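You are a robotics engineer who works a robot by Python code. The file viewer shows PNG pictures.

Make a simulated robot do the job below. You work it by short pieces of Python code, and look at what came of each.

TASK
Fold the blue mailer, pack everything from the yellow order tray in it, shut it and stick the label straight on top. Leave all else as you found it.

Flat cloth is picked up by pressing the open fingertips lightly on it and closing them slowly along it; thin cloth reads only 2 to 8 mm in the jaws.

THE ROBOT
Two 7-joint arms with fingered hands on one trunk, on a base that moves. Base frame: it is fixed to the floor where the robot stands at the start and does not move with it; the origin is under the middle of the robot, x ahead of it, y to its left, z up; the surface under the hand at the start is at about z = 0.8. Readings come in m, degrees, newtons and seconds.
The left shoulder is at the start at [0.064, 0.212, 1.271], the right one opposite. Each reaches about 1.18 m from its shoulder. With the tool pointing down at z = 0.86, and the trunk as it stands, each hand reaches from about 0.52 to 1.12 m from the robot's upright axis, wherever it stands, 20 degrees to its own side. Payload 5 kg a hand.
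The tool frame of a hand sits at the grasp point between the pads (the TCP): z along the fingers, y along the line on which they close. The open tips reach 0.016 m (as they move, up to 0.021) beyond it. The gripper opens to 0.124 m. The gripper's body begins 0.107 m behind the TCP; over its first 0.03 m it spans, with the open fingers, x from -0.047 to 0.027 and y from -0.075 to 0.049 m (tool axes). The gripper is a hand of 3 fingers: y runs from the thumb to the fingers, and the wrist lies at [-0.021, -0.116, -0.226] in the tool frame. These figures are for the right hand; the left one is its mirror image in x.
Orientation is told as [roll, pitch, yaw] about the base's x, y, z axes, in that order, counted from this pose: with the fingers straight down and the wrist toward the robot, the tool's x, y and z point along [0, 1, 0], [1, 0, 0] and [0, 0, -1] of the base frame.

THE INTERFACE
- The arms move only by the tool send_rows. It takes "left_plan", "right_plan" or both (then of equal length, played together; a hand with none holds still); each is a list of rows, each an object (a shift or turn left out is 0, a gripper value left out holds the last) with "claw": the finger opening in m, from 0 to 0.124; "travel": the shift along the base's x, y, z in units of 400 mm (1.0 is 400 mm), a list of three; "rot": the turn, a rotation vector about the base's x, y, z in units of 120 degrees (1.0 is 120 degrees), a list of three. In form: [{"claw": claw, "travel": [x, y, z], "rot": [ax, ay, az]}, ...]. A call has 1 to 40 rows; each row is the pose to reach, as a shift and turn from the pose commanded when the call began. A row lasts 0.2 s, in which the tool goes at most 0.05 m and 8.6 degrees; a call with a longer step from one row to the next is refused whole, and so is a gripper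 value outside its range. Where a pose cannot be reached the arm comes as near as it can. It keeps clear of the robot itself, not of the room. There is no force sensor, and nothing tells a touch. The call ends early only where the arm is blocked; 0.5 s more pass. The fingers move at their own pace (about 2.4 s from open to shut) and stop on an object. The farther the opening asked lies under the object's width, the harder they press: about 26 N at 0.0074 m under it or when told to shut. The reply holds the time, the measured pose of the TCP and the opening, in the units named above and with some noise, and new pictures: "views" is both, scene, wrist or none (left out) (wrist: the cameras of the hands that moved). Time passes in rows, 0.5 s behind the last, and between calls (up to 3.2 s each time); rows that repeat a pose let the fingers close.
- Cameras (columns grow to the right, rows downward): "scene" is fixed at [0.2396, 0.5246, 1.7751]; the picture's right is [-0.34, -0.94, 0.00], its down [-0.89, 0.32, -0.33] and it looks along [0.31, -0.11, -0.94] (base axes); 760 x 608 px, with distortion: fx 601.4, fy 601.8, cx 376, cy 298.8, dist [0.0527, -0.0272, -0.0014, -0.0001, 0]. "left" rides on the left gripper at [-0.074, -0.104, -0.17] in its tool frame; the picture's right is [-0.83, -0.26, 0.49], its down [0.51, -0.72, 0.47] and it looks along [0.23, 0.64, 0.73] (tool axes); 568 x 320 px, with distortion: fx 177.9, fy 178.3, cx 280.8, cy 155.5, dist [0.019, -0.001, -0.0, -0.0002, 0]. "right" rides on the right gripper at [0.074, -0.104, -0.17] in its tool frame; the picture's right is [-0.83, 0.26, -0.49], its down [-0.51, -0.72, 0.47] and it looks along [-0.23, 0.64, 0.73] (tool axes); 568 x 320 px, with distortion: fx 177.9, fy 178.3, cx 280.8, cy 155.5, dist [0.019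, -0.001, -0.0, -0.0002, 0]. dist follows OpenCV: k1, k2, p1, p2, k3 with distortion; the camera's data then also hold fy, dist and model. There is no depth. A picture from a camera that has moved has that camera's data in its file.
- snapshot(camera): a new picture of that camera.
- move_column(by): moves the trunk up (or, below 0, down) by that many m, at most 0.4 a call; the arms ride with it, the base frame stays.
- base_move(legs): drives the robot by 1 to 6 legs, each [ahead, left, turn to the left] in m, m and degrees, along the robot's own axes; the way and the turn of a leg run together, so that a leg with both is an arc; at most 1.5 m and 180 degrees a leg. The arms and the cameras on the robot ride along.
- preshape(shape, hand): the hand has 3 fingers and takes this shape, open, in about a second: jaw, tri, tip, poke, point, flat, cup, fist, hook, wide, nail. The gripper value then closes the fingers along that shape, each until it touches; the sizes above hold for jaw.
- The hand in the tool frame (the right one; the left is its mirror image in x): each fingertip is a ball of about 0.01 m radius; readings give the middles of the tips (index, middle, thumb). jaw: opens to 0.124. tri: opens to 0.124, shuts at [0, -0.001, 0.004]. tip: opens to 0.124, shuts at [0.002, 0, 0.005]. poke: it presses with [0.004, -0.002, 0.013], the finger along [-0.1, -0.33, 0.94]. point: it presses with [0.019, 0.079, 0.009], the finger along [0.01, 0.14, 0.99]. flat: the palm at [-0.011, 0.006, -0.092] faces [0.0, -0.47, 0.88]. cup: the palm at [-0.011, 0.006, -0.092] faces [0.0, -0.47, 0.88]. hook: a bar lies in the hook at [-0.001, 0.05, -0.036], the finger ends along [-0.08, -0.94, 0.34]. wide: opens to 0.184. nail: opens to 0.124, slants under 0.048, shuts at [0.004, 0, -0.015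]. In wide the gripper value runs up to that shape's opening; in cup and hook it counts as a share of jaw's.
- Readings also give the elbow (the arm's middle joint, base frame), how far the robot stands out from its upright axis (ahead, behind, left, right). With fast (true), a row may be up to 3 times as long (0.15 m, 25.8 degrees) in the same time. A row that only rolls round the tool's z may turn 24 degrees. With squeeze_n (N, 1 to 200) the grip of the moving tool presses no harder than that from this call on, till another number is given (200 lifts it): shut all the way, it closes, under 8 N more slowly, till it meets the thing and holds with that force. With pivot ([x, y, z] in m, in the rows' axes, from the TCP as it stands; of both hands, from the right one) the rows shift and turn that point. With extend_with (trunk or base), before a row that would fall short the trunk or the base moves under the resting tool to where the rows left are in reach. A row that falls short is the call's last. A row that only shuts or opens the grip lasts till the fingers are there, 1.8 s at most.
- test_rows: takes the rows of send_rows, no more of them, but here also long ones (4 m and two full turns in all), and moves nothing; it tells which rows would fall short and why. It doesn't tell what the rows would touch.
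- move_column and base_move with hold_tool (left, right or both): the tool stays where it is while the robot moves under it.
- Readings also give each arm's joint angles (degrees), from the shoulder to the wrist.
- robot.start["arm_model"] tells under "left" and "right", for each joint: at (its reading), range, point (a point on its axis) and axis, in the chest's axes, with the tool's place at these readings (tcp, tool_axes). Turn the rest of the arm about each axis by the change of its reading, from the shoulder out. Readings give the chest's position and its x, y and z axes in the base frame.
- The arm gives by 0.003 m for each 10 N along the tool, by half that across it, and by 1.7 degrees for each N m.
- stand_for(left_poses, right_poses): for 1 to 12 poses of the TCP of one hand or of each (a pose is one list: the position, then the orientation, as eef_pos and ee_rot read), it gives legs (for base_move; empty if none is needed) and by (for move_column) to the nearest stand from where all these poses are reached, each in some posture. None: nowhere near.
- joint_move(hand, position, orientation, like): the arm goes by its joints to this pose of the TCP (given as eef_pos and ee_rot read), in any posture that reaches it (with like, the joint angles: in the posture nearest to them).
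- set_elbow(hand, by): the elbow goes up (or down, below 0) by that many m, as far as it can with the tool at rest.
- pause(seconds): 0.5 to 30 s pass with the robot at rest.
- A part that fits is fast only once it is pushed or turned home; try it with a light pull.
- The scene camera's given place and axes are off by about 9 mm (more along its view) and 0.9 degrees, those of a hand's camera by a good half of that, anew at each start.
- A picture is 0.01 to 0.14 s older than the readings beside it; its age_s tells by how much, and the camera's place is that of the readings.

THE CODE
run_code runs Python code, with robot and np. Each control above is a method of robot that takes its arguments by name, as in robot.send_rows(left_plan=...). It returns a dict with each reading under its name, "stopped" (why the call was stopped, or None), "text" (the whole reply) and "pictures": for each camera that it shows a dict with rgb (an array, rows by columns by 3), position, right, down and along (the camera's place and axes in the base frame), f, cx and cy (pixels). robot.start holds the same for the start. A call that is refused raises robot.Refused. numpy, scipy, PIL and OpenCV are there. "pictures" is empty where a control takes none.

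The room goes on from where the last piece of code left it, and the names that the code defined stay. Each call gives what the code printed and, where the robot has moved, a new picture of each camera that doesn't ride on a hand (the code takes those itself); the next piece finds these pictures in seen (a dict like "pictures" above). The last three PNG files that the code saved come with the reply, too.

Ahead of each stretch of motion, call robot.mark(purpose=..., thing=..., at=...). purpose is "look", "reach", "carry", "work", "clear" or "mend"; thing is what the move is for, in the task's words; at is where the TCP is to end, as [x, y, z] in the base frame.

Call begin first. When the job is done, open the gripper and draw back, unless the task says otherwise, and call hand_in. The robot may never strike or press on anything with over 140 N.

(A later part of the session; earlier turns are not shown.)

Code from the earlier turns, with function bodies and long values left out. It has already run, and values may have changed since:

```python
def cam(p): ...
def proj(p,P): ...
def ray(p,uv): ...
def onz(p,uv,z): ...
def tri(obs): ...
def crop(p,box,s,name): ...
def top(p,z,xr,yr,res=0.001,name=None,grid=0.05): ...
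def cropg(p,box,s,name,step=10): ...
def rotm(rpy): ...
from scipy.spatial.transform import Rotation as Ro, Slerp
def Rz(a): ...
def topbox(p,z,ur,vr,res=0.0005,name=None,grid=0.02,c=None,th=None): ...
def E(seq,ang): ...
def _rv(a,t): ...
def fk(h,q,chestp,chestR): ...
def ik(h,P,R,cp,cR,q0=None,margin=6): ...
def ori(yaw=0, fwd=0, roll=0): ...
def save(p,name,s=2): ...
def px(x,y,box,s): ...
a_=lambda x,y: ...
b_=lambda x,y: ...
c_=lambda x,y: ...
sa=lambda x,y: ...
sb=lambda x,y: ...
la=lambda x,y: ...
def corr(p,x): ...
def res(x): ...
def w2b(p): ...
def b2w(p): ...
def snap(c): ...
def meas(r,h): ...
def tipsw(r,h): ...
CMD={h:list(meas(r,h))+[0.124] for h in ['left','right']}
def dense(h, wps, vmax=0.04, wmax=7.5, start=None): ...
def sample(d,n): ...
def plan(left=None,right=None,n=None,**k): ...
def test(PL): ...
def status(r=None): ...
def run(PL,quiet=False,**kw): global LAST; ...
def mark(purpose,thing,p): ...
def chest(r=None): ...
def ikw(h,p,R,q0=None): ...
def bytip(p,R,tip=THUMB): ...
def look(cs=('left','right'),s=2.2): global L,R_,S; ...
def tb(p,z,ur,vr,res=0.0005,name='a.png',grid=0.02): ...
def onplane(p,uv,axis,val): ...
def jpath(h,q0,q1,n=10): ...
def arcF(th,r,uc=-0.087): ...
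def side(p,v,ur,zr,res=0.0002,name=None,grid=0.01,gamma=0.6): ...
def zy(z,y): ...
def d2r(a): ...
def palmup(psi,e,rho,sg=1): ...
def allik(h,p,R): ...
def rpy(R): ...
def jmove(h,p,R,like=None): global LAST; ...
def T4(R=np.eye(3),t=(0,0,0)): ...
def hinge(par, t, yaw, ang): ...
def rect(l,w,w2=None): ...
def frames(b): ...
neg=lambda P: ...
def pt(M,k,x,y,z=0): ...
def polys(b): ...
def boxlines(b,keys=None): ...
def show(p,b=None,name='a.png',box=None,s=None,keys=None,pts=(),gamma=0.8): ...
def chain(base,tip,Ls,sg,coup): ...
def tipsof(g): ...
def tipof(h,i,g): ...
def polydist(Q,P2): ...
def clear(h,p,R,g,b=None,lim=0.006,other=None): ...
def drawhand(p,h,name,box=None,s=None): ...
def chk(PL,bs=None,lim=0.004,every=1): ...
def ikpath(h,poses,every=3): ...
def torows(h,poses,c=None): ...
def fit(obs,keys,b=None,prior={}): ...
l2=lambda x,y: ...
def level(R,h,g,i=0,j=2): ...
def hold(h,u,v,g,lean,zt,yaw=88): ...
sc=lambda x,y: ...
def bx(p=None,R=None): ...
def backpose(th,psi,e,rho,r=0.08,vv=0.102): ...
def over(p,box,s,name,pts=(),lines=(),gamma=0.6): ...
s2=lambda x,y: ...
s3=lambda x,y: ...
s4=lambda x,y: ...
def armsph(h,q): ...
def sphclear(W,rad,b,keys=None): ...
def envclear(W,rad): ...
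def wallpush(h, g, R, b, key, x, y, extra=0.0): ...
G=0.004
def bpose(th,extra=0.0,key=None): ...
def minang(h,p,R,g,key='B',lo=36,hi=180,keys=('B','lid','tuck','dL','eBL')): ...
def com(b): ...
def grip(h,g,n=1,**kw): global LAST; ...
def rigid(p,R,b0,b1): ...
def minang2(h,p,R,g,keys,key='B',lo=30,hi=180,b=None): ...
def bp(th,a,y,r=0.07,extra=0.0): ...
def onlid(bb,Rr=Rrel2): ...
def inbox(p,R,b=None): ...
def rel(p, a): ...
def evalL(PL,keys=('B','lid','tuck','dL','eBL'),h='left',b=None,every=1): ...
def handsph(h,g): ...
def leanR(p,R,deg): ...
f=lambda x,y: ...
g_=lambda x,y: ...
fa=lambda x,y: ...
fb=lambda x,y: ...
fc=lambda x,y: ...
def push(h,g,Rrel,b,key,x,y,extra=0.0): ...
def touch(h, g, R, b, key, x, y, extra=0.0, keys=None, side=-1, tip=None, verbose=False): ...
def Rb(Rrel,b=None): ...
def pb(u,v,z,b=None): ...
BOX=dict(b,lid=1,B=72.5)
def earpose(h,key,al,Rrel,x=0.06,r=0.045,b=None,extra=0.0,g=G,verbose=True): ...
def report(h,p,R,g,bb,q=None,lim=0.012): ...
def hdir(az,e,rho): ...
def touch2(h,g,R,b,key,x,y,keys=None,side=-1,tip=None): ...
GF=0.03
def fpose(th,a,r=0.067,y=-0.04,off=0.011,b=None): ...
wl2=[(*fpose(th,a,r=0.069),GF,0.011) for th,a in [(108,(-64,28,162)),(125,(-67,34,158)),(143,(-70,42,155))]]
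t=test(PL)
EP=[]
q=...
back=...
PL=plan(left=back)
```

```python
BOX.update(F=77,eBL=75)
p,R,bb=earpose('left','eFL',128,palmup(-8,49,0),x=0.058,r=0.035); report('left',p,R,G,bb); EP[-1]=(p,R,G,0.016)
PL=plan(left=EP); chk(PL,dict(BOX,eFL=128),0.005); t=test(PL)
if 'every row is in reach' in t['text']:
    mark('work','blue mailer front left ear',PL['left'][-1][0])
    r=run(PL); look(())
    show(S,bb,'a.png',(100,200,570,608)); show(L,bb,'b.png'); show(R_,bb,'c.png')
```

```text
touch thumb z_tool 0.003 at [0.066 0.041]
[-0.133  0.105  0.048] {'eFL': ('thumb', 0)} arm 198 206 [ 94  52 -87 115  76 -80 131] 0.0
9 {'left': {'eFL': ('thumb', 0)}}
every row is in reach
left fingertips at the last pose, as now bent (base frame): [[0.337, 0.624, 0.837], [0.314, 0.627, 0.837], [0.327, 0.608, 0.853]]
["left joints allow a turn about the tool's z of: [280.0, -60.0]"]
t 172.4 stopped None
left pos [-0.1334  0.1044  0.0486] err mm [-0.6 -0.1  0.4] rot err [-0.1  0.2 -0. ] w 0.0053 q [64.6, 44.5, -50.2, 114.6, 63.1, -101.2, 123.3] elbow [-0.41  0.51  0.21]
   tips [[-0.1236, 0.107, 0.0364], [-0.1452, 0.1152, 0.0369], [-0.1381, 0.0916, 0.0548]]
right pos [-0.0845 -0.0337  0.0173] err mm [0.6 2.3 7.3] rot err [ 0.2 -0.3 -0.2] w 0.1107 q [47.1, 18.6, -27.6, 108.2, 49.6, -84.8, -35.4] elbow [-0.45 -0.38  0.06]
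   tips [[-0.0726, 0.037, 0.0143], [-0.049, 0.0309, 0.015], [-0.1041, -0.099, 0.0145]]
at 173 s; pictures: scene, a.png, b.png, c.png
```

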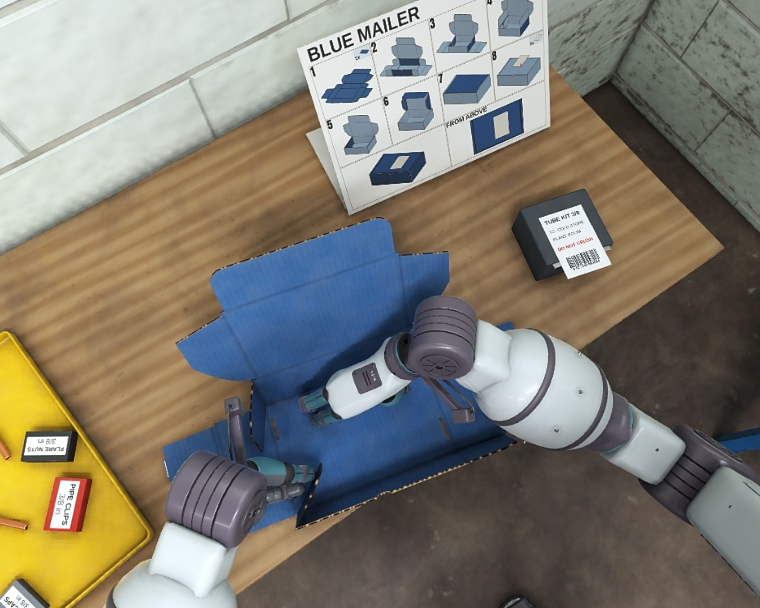

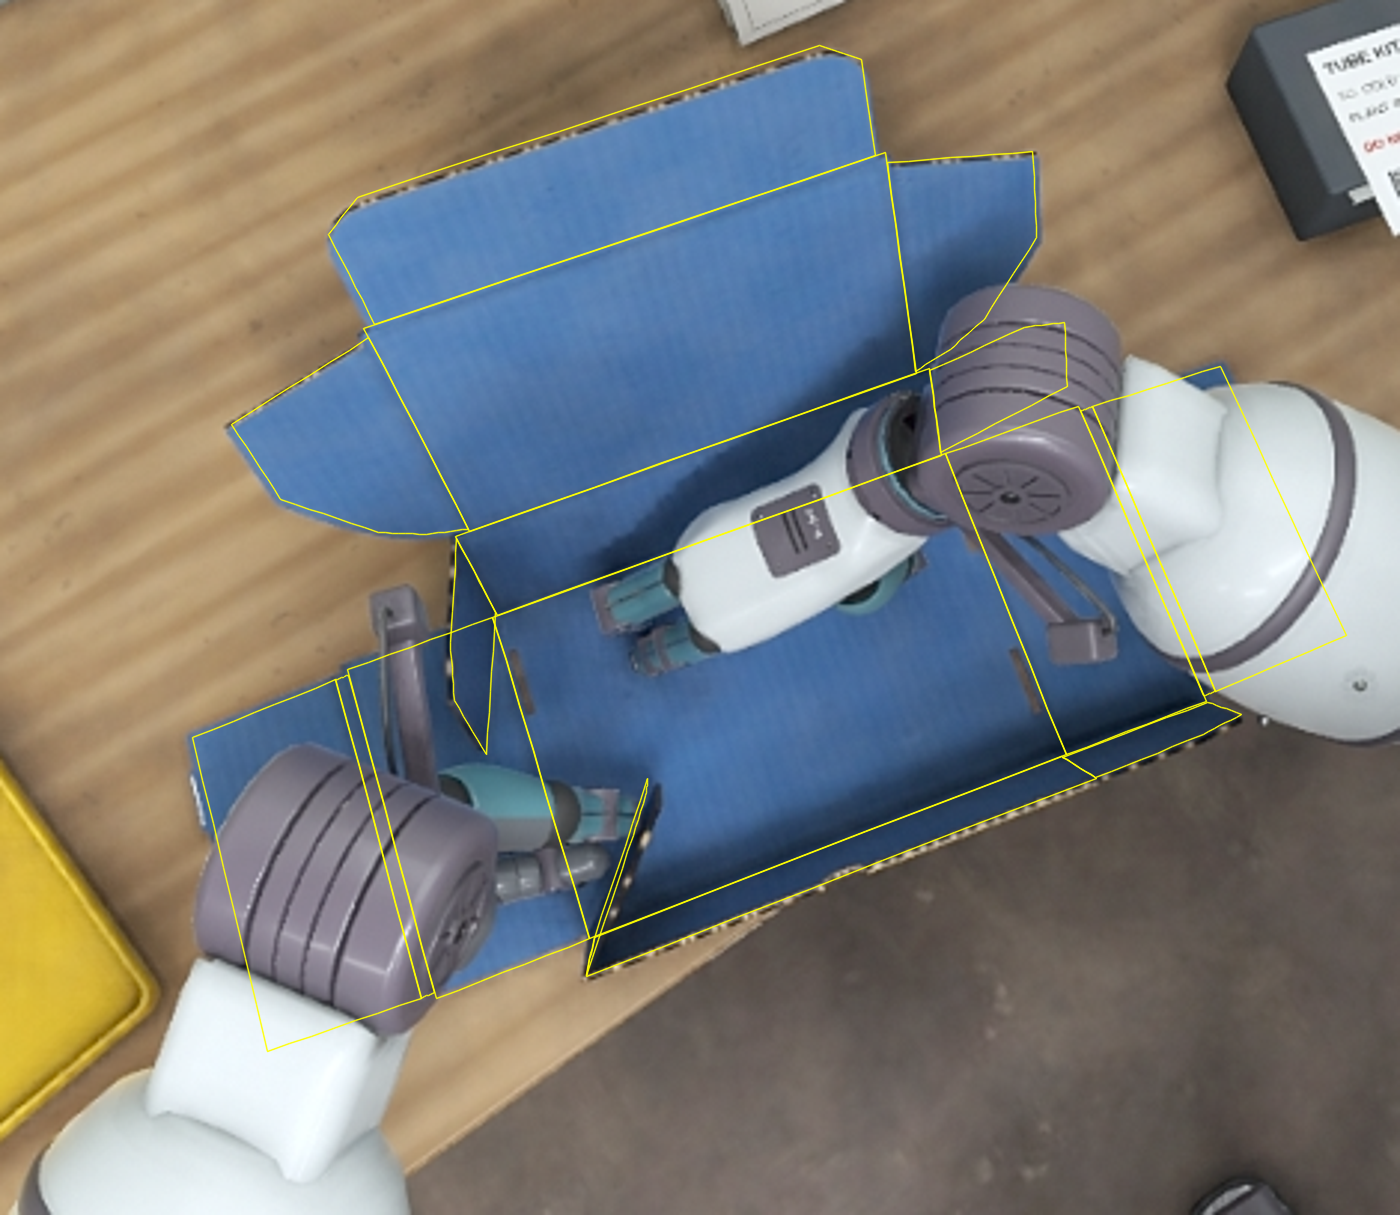

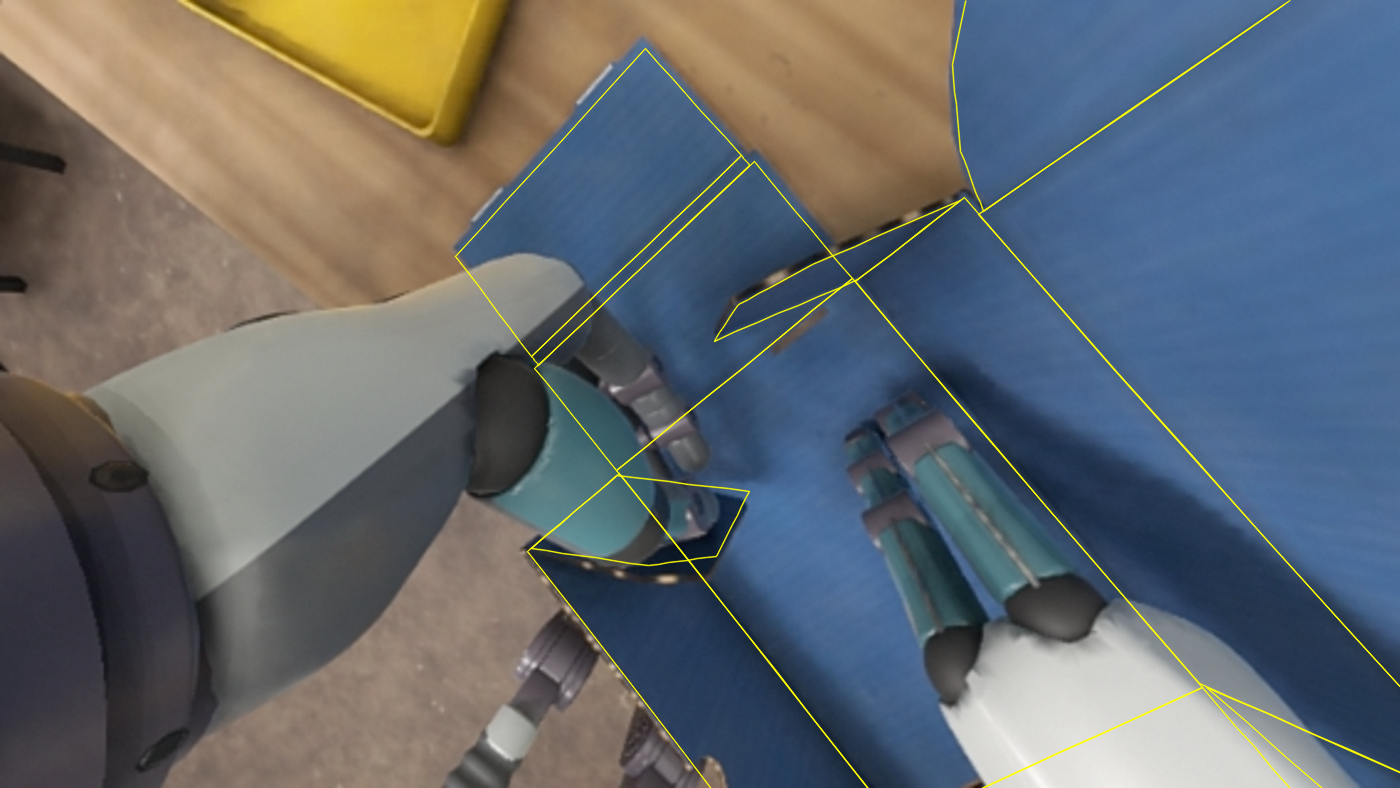

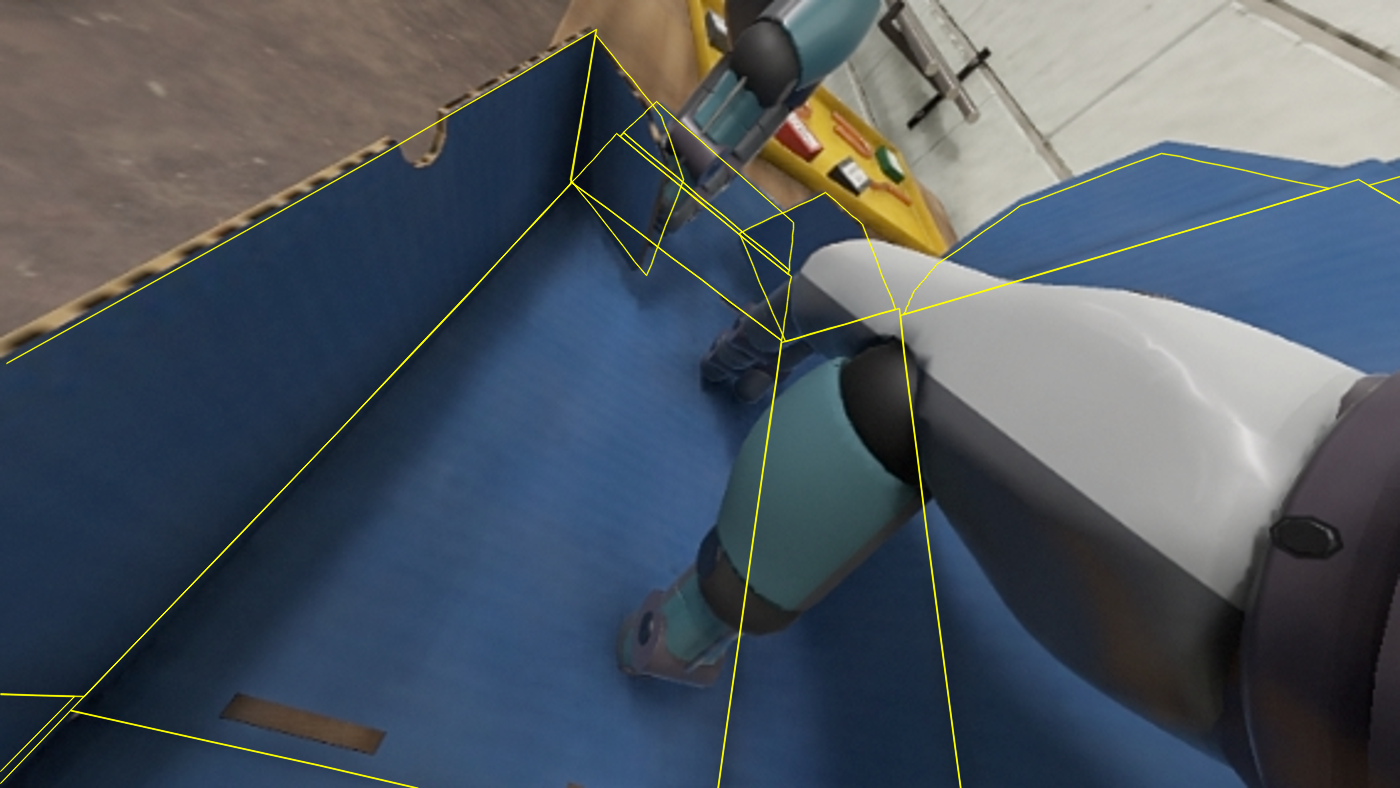

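```python
BOX.update(eFL=72)
pr,Rr,_=CMD['right']; ti=tipof('right',0,0.124)
piv=pr+Rr@ti; print('index cmd',piv.round(4),'box',((piv-pb(0,0,0))@E('z',BOX['yaw'])).round(3))
def about(p,R,c,D): return c+D@(p-c),D@R
Rz0=E('z',BOX['yaw']); Droll=Rz0@E('x',-3.5)@E('y',-5)@Rz0.T
p1,R1=about(pr+[0,0,0.003],Rr,piv+[0,0,0.003],Droll); print('tips',[ (p1+R1@tipof('right',i,0.124)).round(4) for i in range(3)])
for d in range(0,24,2):
    p2,R2=about(p1,R1,piv+[0,0,0.003],E('z',d)); C,rad,nm=handsph('right',0.124); W=C@R2.T+p2
    dd=sphclear(W,rad,BOX,('B','lid','dR','eBR')); print(d,round(dd.min()*1000),nm[dd.argmin()],end='; ')
def boxrot(b,c,deg):
    v=E('z',deg)@(np.array([b['u'],b['v'],0])-[c[0],c[1],0]); return dict(b,u=c[0]+v[0],v=c[1]+v[1],yaw=b['yaw']+deg)
B2=boxrot(BOX,piv,33); print(); print({k:round(B2[k],3) for k in ('u','v','yaw')}, pt(frames(B2),'iL',0.078,0.081).round(3), pt(frames(B2),'iL',0.063,0.066).round(3))
print({k:v.round(2).tolist() for k,v in polys(B2).items() if k in('dR','tuck','iR')})
```

```text
index cmd [-0.0734  0.0357  0.006 ] box [0.036 0.057 0.006]
tips [array([-0.0734,  0.0357,  0.009 ]), array([-0.0498,  0.0291,  0.0126]), array([-0.1046, -0.1054,  0.0182])]
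0 18 middle; 2 18 middle; 4 18 middle; 6 18 middle; 8 18 middle; 10 16 thumb; 12 12 thumb; 14 7 thumb; 16 3 thumb; 18 -2 thumb; 20 -6 thumb; 22 -11 thumb; 
{'u': np.float64(-0.089), 'v': np.float64(-0.03), 'yaw': 19.093} [-0.263  0.225  0.001] [-0.244  0.215  0.001]
{'tuck': [[0.12, -0.08, 0.23], [0.14, -0.08, 0.29], [0.14, -0.06, 0.3], [0.07, 0.13, 0.3], [0.06, 0.15, 0.29], [0.04, 0.14, 0.23]], 'dR': [[0.06, -0.11, 0.08], [0.07, -0.13, 0.08], [0.08, -0.14, 0.1], [0.11, -0.17, 0.15], [0.13, -0.16, 0.2], [0.12, -0.09, 0.23]], 'iR': [[-0.1, -0.27, 0.0], [-0.07, -0.34, 0.0], [0.09, -0.29, 0.0], [0.06, -0.21, 0.0]]}
at 173 s; pictures: none, as the robot has not moved
```

```python
def sidepose(h,b,s,z,e,g,ub,tip=2,daz=0,rho=0):
    # tip at inward distance s from the side crease, height z; hand points inward, pitched down by e
    sg=1 if h=='left' else -1
    R=Rb(hdir(-sg*(90-daz),e,rho),b); return pb(ub,sg*(0.132-s),z,b)-R@tipof(h,tip,g),R
q=[40,50,-40,110,110,-60,-75]
for nm_,s,z,e,g,ub in [('pre',-0.19,-0.02,32,0.124,-0.066),('under',-0.15,-0.016,32,0.124,-0.066),('20',-0.135,0.055,32,0.124,-0.06),('40',-0.085,0.11,28,0.124,-0.05),('80',-0.02,0.1,24,0.124,-0.04),('115',0.025,0.085,24,0.1,-0.035),('roll1',-0.005,0.06,45,0.09,-0.03),('roll2',-0.012,0.05,75,0.08,-0.03),('pinch',-0.012,0.04,90,0.01,-0.03)]:
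    p,R=sidepose('left',B2,s,z,e,g,ub); o=ikw('left',p,R,q); q=o[0]; C,rad,nm=handsph('left',g); W=C@R.T+p; A,ra=armsph('left',q); en=envclear(W,rad)
    print(nm_,p.round(3),'env',round(en.min()*1000),nm[en.argmin()],'arm',round(envclear(A,ra).min()*1000),o[0].astype(int),o[1],o[3])
p2,R2=about(p1,R1,piv+[0,0,0.003],E('z',50)); print(ikw('right',p2,R2))
pH4,RH4=inbox(*hold('right',-0.015,-0.08,0.07,15,0.007),B2); print(pH4,ikw('right',pH4,RH4),clear('right',pH4,RH4,0.07,B2,0.02))
```

```text
pre [-0.245  0.218  0.043] env 30 thumb arm 123 [  8  25  16 107 122 -77 -85] 0.0 [-0.75  0.4   0.05]
under [-0.232  0.181  0.047] env 17 thumb arm 110 [ 10  24  12 109 119 -74 -83] 0.0 [-0.73  0.39  0.04]
20 [-0.221  0.168  0.118] env 46 thumb arm 136 [ 12  25  13 116 117 -71 -74] 0.0 [-0.72  0.4   0.04]
40 [-0.197  0.129  0.175] env 99 thumb arm 141 [ 17  23  11 119 116 -67 -68] 0.0 [-0.68  0.38  0.03]
80 [-0.168  0.075  0.167] env 75 wrist arm 103 [ 21  19   4 116 114 -63 -71] 0.0 [-0.65  0.34  0.02]
115 [-0.15   0.039  0.141] env 53 wrist arm 79 [ 22  17  -1 113 113 -61 -75] 0.0 [-0.64  0.33  0.01]
roll1 [-0.15   0.054  0.101] env 49 thumb arm 113 [ 26  31  -9 117  98 -56 -60] 0.0 [-0.61  0.43  0.06]
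roll2 [-0.149  0.051  0.066] env 39 thumb arm 158 [ 58  54 -51 120  78 -47 -24] 0.0 [-0.47  0.56  0.23]
pinch [-0.159  0.081  0.043] env 28 middle arm 171 [ 70  55 -64 120  72 -56 -14] 0.0 [-0.43  0.56  0.27]
(array([ 86.,  30., -74.,  85.,  97., -72., -81.]), np.float64(0.0), np.float64(0.0), array([-0.27, -0.44,  0.27]))
[-0.07373274 -0.10985089  0.01176323] (array([ 71.,  45., -61., 102.,  90., -61., -70.]), np.float64(0.0), np.float64(0.0), array([-0.39, -0.55,  0.24])) {'base': ('thumb', -7), 'oR': ('thumb', -4), 'table': ('thumb', -5)}
at 173 s; pictures: none, as the robot has not moved
```

```python
pL,RL,_=CMD['left']
ppre,Rpre=sidepose('left',B2,-0.205,0.0,32,0.124,-0.072)
wl=[(pb(-0.03,0.16,0.058),Rb(hdir(-92,45,172)),G,0.02),(pb(-0.04,0.215,0.09),Rb(hdir(-86,45,150)),0.01,0.03),
    (np.array([-0.19,0.235,0.13]),hdir(-85,45,100),0.06),(np.array([-0.235,0.24,0.11]),hdir(-80,42,50),0.1),(ppre,Rpre,0.124)]
PL=plan(left=wl,wmax=8); n=len(PL['left']); print(n)
c_=piv+[0,0,0.003]
wr=[(p1,R1,0.124)]+[(*about(p1,R1,c_,E('z',d)),0.124) for d in (17,28,39,50)]
p2,R2=wr[-1][:2]; pHh,RHh=inbox(*hold('right',-0.015,-0.08,0.07,15,0.03),B2)
Rg=[(pr,Rr,0.124)]*4+plan(right=wr,wmax=5)['right']
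Rg+=sample(dense('right',[(p2+E('z',B2['yaw'])@[-0.012,-0.003,0.016],R2,0.12,0.015),(pHh,RHh,0.07,0.03)],start=list(Rg[-1])),n-len(Rg)); print(len(Rg))
PL['right']=Rg
def bs(t):
    i=t*(n-1); d=np.degrees(Ro.from_matrix(Rg[min(int(round(i)),14)][1]@R1.T).as_rotvec()[2]); return dict(boxrot(BOX,piv,max(0,d-17)),eFL=max(72,131-i*15))
chk(PL,bs,0.005); t=test(PL); evalL(PL,keys=('eFL','iL'),every=3,b=lambda i:bs(i/(n-1)))
```

```text
22
22
0 {'right': {'base': ('thumb', -8), 'table': ('thumb', -6)}}
1 {'right': {'base': ('thumb', -8), 'table': ('thumb', -6)}}
2 {'right': {'base': ('thumb', -8), 'table': ('thumb', -6)}}
3 {'right': {'base': ('thumb', -8), 'table': ('thumb', -6)}}
4 {'right': {'base': ('index', -3), 'table': ('index', -1)}}
5 {'right': {'base': ('index', -3), 'table': ('index', -1)}}
6 {'right': {'base': ('index', -3), 'table': ('index', -1)}}
7 {'right': {'base': ('index', -3), 'table': ('index', -1)}}
8 {'right': {'base': ('index', -3), 'B': ('thumb', 0), 'table': ('index', -1)}}
9 {'right': {'base': ('index', -3), 'B': ('thumb', 0), 'table': ('index', -1)}}
10 {'right': {'base': ('index', -3), 'B': ('thumb', 0), 'table': ('index', -1)}}
11 {'right': {'base': ('index', -3), 'B': ('thumb', 0), 'table': ('index', -1)}}
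12 {'right': {'base': ('index', -3), 'B': ('thumb', 0), 'table': ('index', -1)}}
13 {'right': {'base': ('index', -3), 'B': ('thumb', 0), 'table': ('index', -1)}}
14 {'right': {'base': ('index', -3), 'B': ('thumb', 0), 'table': ('index', -1)}}
15 {'right': {'base': ('index', -3), 'B': ('thumb', -10), 'table': ('index', -1)}}
16 {'right': {'B': ('thumb', 3)}}
left hand would fall short: row 14, 15, 16, 17, 18, 19, 20, 21, 22 (row 14: the arm can't take that pose from this posture; short by 0.007 m and 7.0 degrees; another posture of the arm reaches the last pose; with extend_with the robot looks for a place from which the rows are in reach)
left fingertips at the last pose, as now bent (base frame): [[0.178, 0.7, 0.87], [0.197, 0.713, 0.869], [0.177, 0.716, 0.85]]
right fingertips at the last pose, as now bent (base frame): [[0.394, 0.483, 0.832], [0.415, 0.497, 0.837], [0.472, 0.367, 0.831]]
0 [-0.125  0.122  0.052] 0.004 {'eFL': 20, 'iL': 41} env 25 arm 206 202 [ 91  55 -84 115  75 -79 128] 0.0
3 [-0.111  0.184  0.077] 0.008 {'eFL': 33, 'iL': 43} env 45 arm 251 212 [ 80  64 -71 117  72 -70 113] 0.0
6 [-0.141  0.218  0.106] 0.03 {'eFL': 58, 'iL': 69} env 66 arm 305 249 [ 51  73 -42 127  62 -56  96] 0.0
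9 [-0.188  0.234  0.129] 0.058 {'eFL': 92, 'iL': 97} env 89 arm 337 274 [  5  67   3 133  59 -43  71] 0.0
12 [-0.211  0.237  0.12 ] 0.079 {'eFL': 103, 'iL': 103} env 104 arm 300 251 [ -1  47  15 130  77 -44  21] 0.0
15 [-0.234  0.24   0.11 ] 0.099 {'eFL': 110, 'iL': 78} env 95 arm 279 223 [  2  33  21 125  98 -56 -21] 0.0
18 [-0.245  0.235  0.087] 0.112 {'eFL': 103, 'iL': 43} env 64 arm 248 179 [  4  26  21 117 112 -66 -55] 0.0
21 [-0.255  0.231  0.063] 0.124 {'eFL': 100, 'iL': 20} env 41 arm 227 137 [  7  26  18 109 123 -77 -83] 0.0
at 175 s; pictures: scene
```

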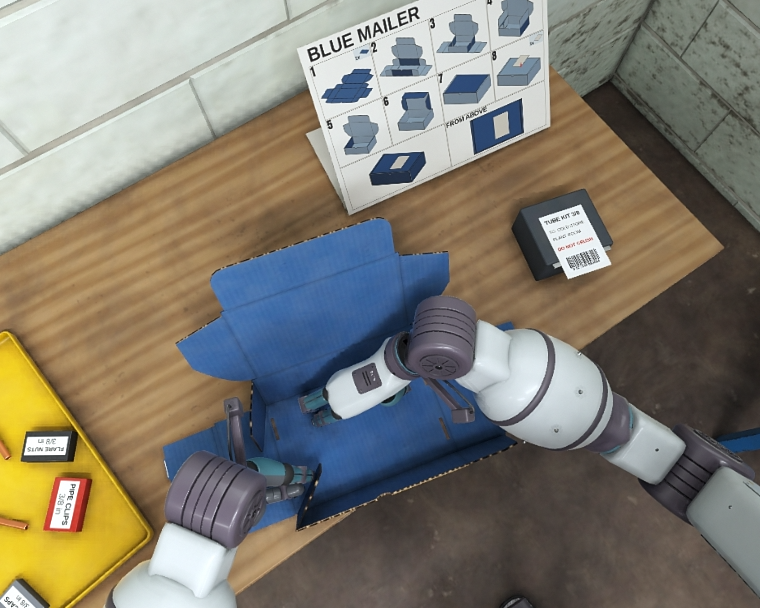

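```python
def ok(PL,show_=True):
    t=robot.test_rows(**{h+'_plan':torows(h,p[:40]) for h,p in PL.items()}); l=t['text'].split('\n')[0]
    if show_: print(l[:230])
    return 'every row is in reach' in t['text']
C_={}
for k,(az1,e1,az2,e2,u1,u2) in enumerate([(-100,50,-100,45,-0.15,-0.19),(-110,50,-110,45,-0.15,-0.2),(-95,65,-95,60,-0.15,-0.2),(-95,40,-95,35,-0.13,-0.17),(-105,35,-100,30,-0.17,-0.22)]):
    wl=[(pb(-0.03,0.16,0.058),Rb(hdir(-92,45,172)),G,0.02),(pb(-0.04,0.215,0.09),Rb(hdir(-88,46,150)),0.01,0.03),
    (np.array([u1,0.22,0.14]),hdir(az1,e1,100),0.06),(np.array([u2,0.22,0.14]),hdir(az2,e2,35),0.1),(np.array([-0.245,0.235,0.1]),hdir(-80,34,5),0.12),(ppre,Rpre,0.124)]
    C_[k]=plan(left=wl,wmax=8); print(k,len(C_[k]['left']),end=' '); ok(C_[k])
```

```text
0 24 every row is in reach
1 25 every row is in reach
2 25 every row is in reach
3 23 every row is in reach
4 24 every row is in reach
at 177 s; pictures: scene
```

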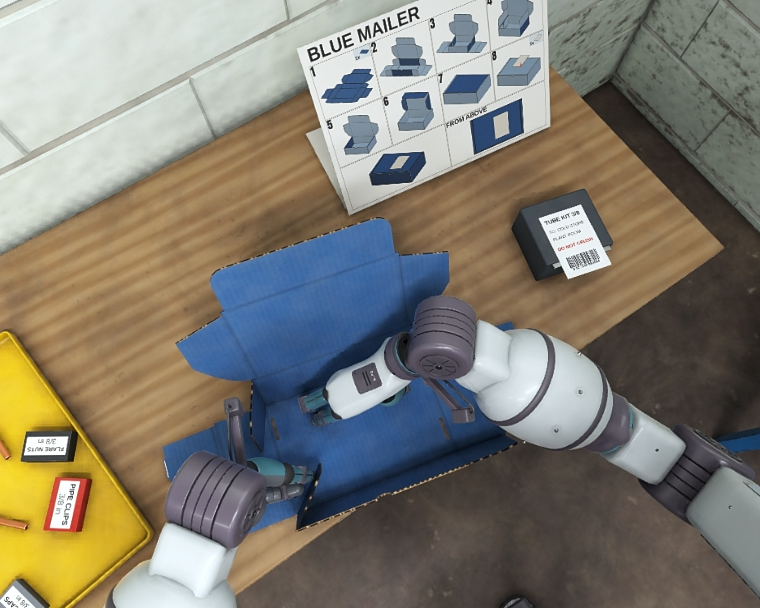

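```python
PL={'left':C_[0]['left']}; n=len(PL['left'])
Rg=[(pr,Rr,0.124)]*4+plan(right=wr,wmax=5)['right']; nt=len(Rg)
Rg+=sample(dense('right',[(p2+E('z',B2['yaw'])@[-0.012,-0.003,0.016],R2,0.12,0.015),(pHh,RHh,0.07,0.03)],start=list(Rg[-1])),n-len(Rg))
PL['right']=Rg
def bs(t):
    i=t*(n-1); d=np.degrees(Ro.from_matrix(Rg[min(int(round(i)),nt-1)][1]@R1.T).as_rotvec()[2]); return dict(boxrot(BOX,piv,max(0,d-17)),eFL=max(72,131-i*15))
mn=[min([v[1] for v in clear('left',*PL['left'][i],bs(i/(n-1)),0.05).values()]+[50]) for i in range(n)]; print(mn)
if ok(PL) and min(mn)>8:
    mark('reach','blue mailer left side wall',PL['left'][-1][0])
    r=run(PL); look(())
    show(S,B2,'a.png',(100,200,620,608)); show(L,B2,'b.png'); show(R_,B2,'c.png')
```

```text
[20, 23, 27, 31, 38, 45, 50, 50, 50, 50, 50, 50, 50, 50, 50, 50, 50, 50, 50, 50, 50, 50, 44, 27]
every row is in reach
["left joints allow a turn about the tool's z of: [120.0, -280.0]", "right joints allow a turn about the tool's z of: [210.0, -150.0]"]
t 184.7 stopped None
left pos [-0.2547  0.2282  0.0626] err mm [ 0.7 -2.4 -0.5] rot err [-0.   0.1 -0.3] w 0.1169 q [2.2, 45.4, 4.7, 109.6, 142.2, -61.1, -98.4] elbow [-0.75  0.53  0.15]
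   tips [[-0.2504, 0.1864, 0.1201], [-0.2257, 0.1936, 0.12], [-0.2665, 0.2628, -0.0009]]
right pos [-0.0726 -0.1083  0.034 ] err mm [ 1.1  1.5 -0.8] rot err [-0.2  0.1  0.2] w 0.0686 q [51.4, 27.1, -26.0, 103.5, 72.0, -88.8, -72.9] elbow [-0.43 -0.44  0.1 ]
   tips [[-0.0923, -0.0685, 0.0286], [-0.0706, -0.06, 0.0345], [-0.0592, -0.1512, 0.029]]
at 185 s; pictures: scene, a.png, b.png, c.png
```

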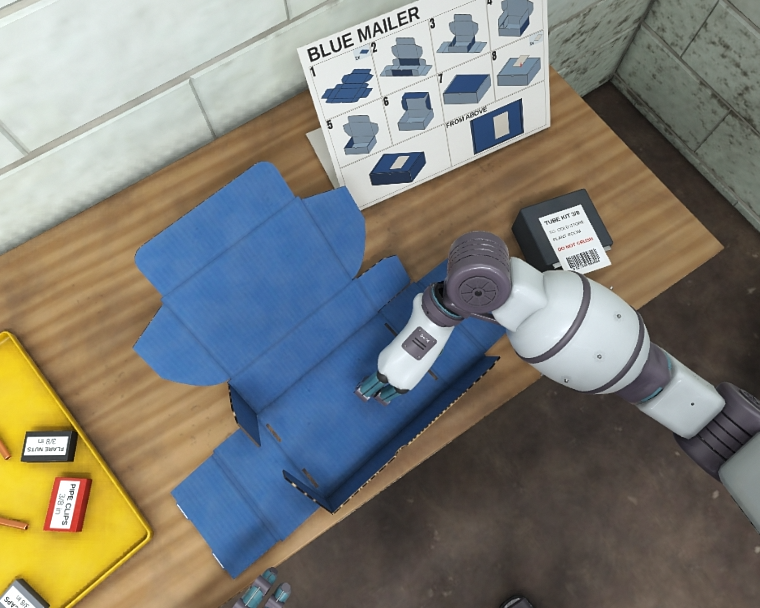

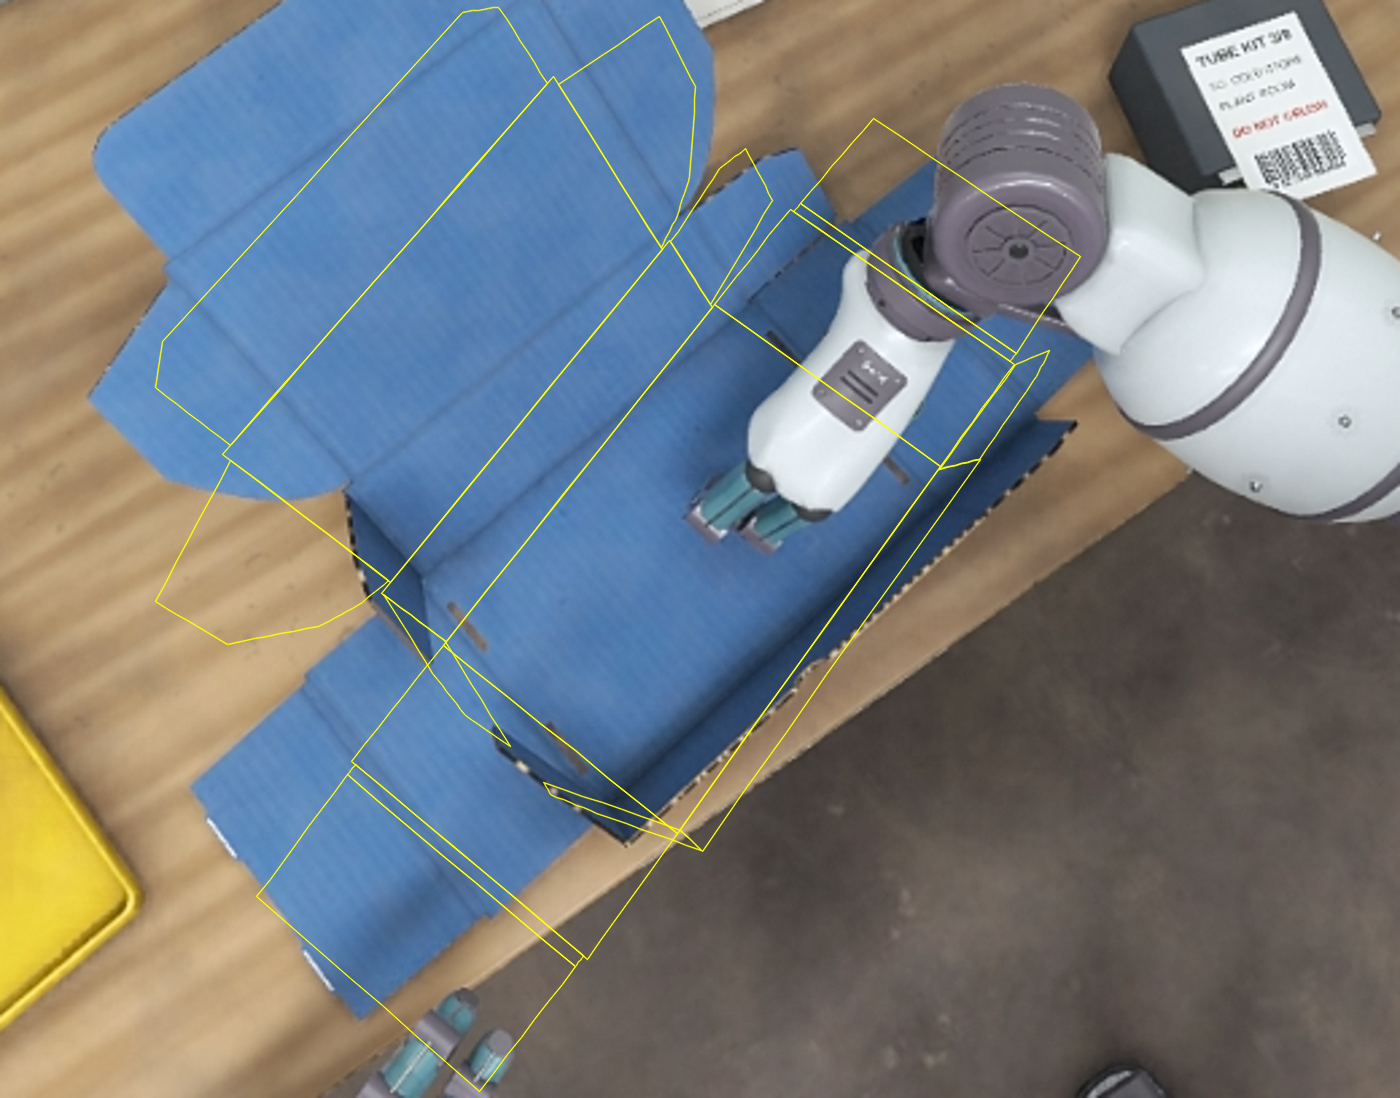

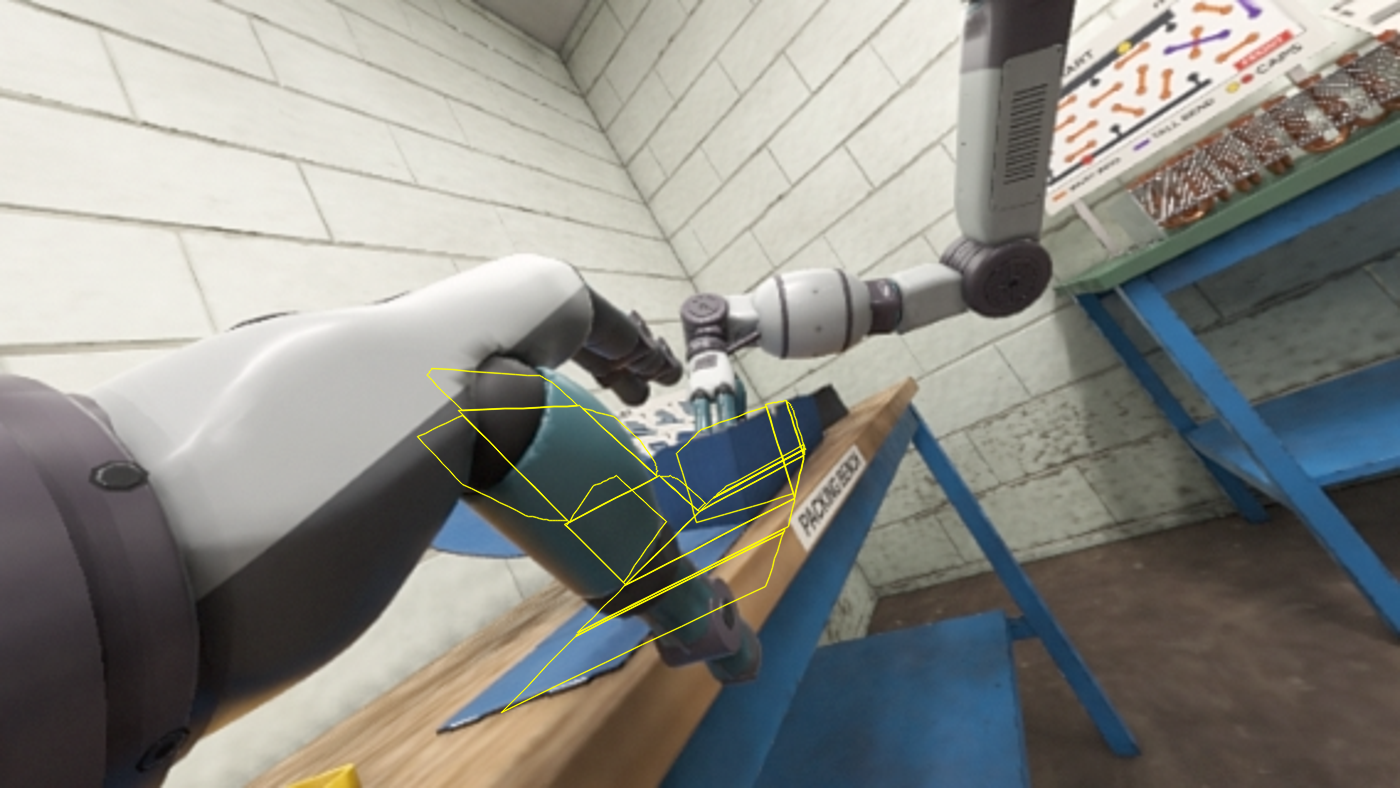

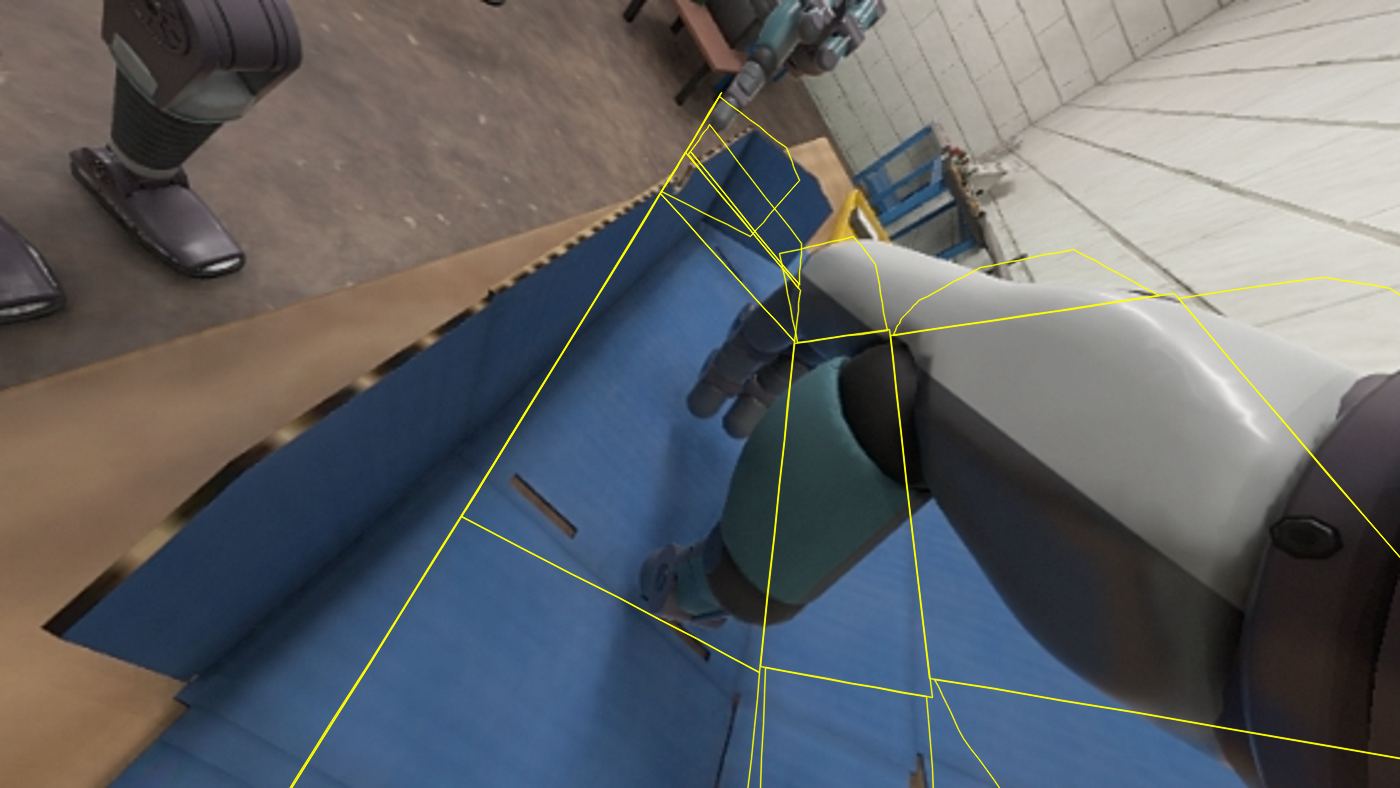

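```python
f=lambda x,y:px(x,y,(100,200),1400/520); f0=lambda x,y:(x,y)
obs=[(S,('iL',0.078,-0.081),f(191,788)),(S,('iL',0.078,0.081),f(360,1018)),(S,('base',0.087,0.132),f(424,577)),(S,('base',0.087,-0.132),f(752,299)),
(S,('dL',0.071,-0.137),f(88,398)),(S,('lid',0.169,0.122),f(165,268)),(S,('B',0.08,0.1295),f(346,488)),(S,('F',0.08,-0.1295),f(627,843)),(S,('eFR',0.083,-0.062),f(1076,425)),(S,('eFL',0.083,0.062),f(498,742)),(S,('eBL',0.083,-0.004),f(431,661)),(S,('dR',0.071,0.137),(345,186))]
b=fit(obs,['u','v','yaw','B','lid','F','eFL','eBL'],dict(BOX,u=-0.07,v=-0.02,yaw=7,B=42)); show(S,b,'a.png',(100,130,620,608)); show(R_,b,'b.png')
```

```text
{'u': -0.0784, 'v': -0.0261, 'yaw': 7.2, 'B': 45.3, 'lid': 2.3, 'F': 72.1, 'eFL': 77.4, 'eBL': 75.1} res [1.8 0.9 2.3 1.6 1.2 0.8 0.9 0.4 1.2 0.6 0.2 0.5]
at 185 s; pictures: a.png, b.png
```

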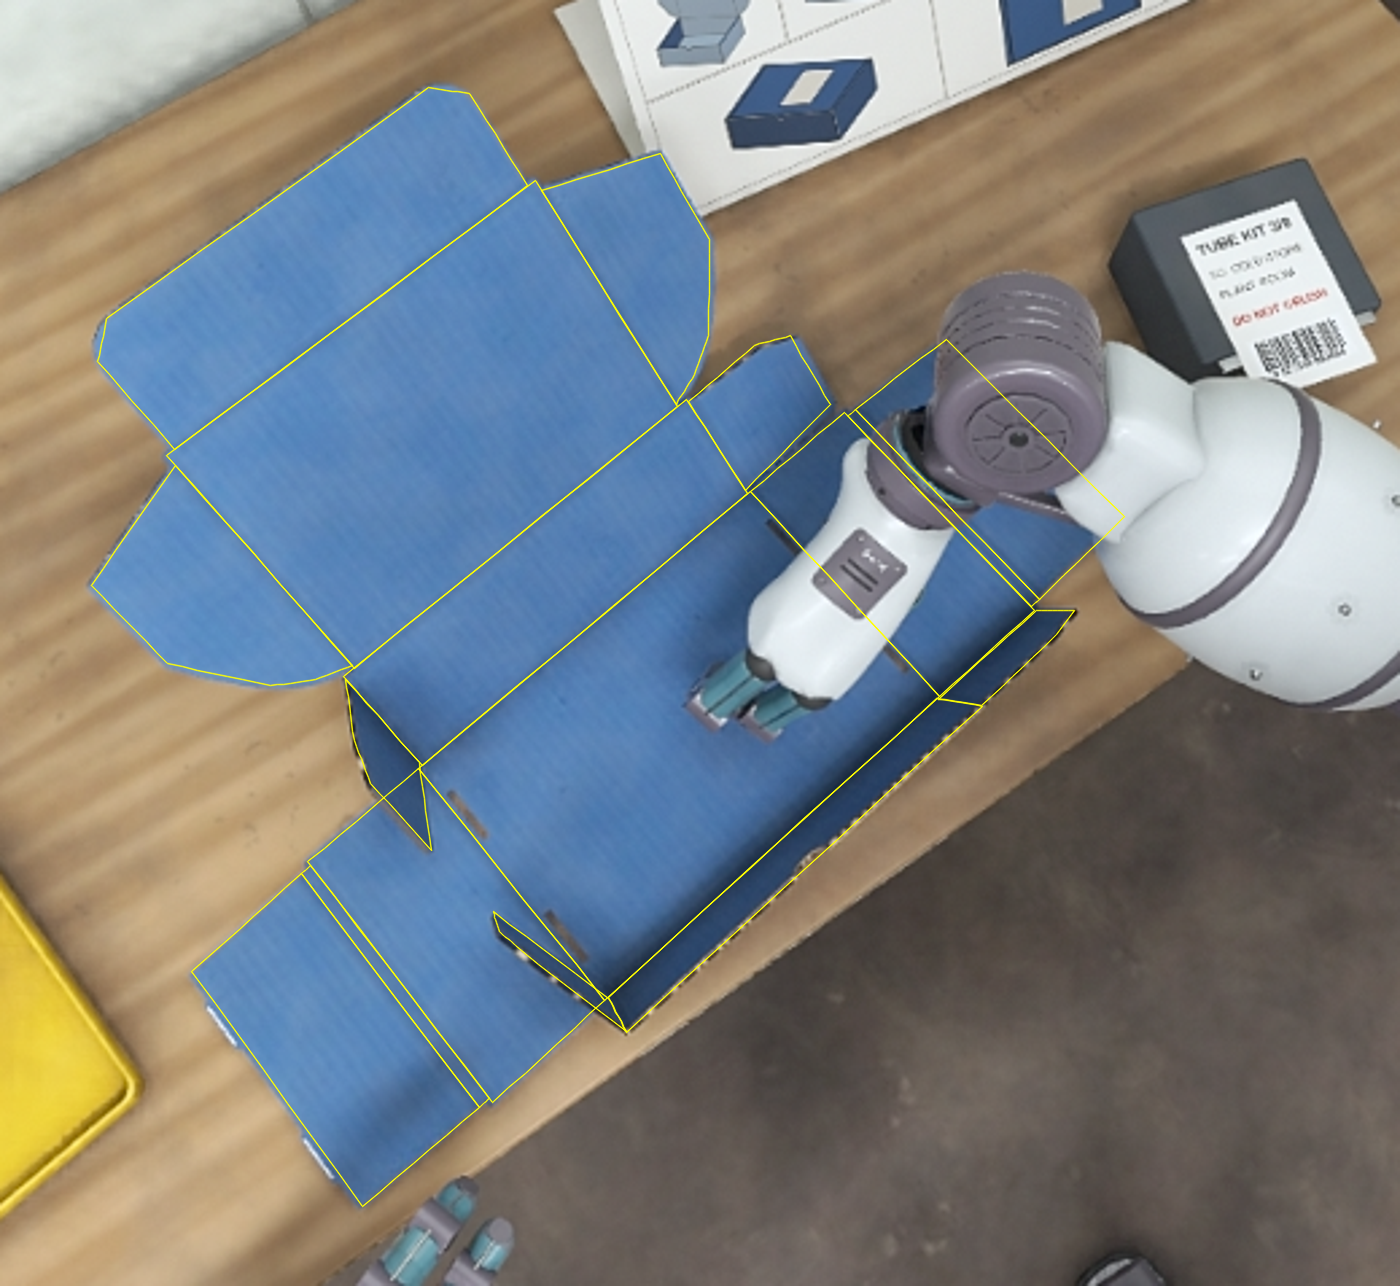

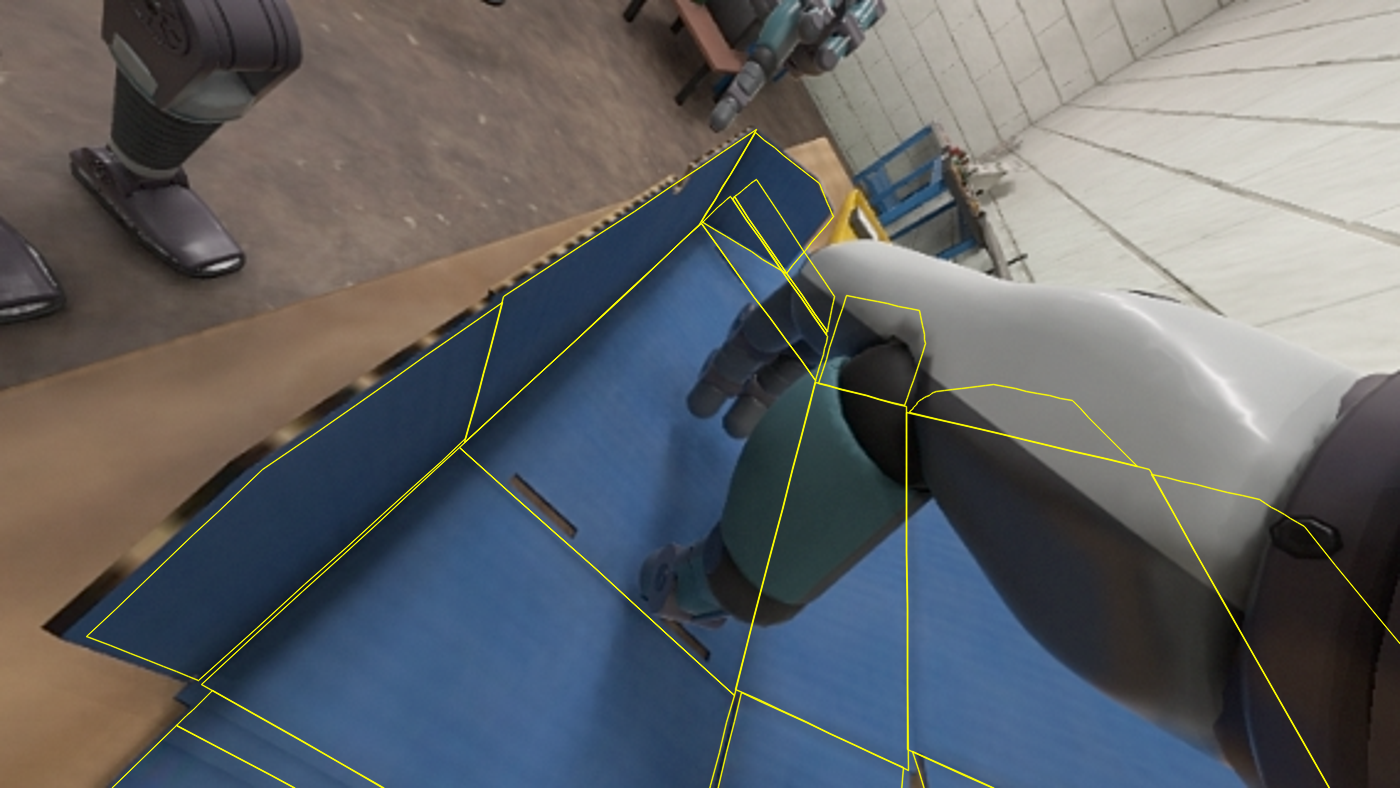

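```python
BOX=dict(b,lid=1.5,eBR=-5)
B3=dict(BOX,u=-0.122,v=-0.022,yaw=13.5)
pa,Ra=inbox(*hold('right',-0.06,0.04,0.07,4,0.026)); pc,Rc=inbox(*hold('right',-0.081,0.045,0.07,4,0.023))
pd,Rd=inbox(*hold('right',-0.081,0.045,0.07,4,0.023),B3)
pHh,RHh=inbox(*hold('right',-0.015,-0.08,0.07,12,0.028),B3)
print(clear('right',pc,Rc,0.07,BOX,0.012), pt(frames(B3),'iL',0.063,0.066).round(3))
pe,Re=inbox(*hold('right',-0.06,0.03,0.07,5,0.028),B3)
PL=plan(right=[(pa,Ra,0.07,0.035),(pc,Rc,0.07,0.012),(pd,Rd,0.07,0.012),(pe,Re,0.07,0.025),(pHh,RHh,0.07,0.035)])
print(len(PL['right']), clear('left',*CMD['left'],B3,0.04))
if ok(PL):
    mark('mend','blue mailer',pd)
    r=run(PL); look(())
    show(S,B3,'a.png',(100,130,620,608)); show(L,B3,'b.png'); show(R_,B3,'c.png')
```

```text
{'base': ('thumb', 9), 'F': ('index', -1), 'table': ('thumb', 11)} [-0.252  0.238  0.001]
15 {'iL': ('thumb', 2)}
every row is in reach
["right joints allow a turn about the tool's z of: [200.0, -180.0]"]
t 190.4 stopped None
left pos [-0.2549  0.228   0.0626] err mm [ 0.5 -2.6 -0.5] rot err [-0.1  0.1 -0.2] w 0.1169 q [2.2, 45.3, 4.6, 109.5, 142.1, -61.2, -98.4] elbow [-0.75  0.53  0.15]
   tips [[-0.2498, 0.1864, 0.1201], [-0.2258, 0.1936, 0.12], [-0.2667, 0.2625, -0.001]]
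right pos [-0.1152 -0.1025  0.0311] err mm [-0.7 -0.  -1.5] rot err [ 0.1 -0.  -0. ] w 0.0695 q [47.2, 28.6, -25.9, 110.1, 69.4, -87.5, -63.5] elbow [-0.46 -0.45  0.09]
   tips [[-0.1314, -0.0595, 0.026], [-0.1083, -0.0546, 0.0308], [-0.105, -0.1465, 0.0267]]
at 190 s; pictures: scene, a.png, b.png, c.png
```

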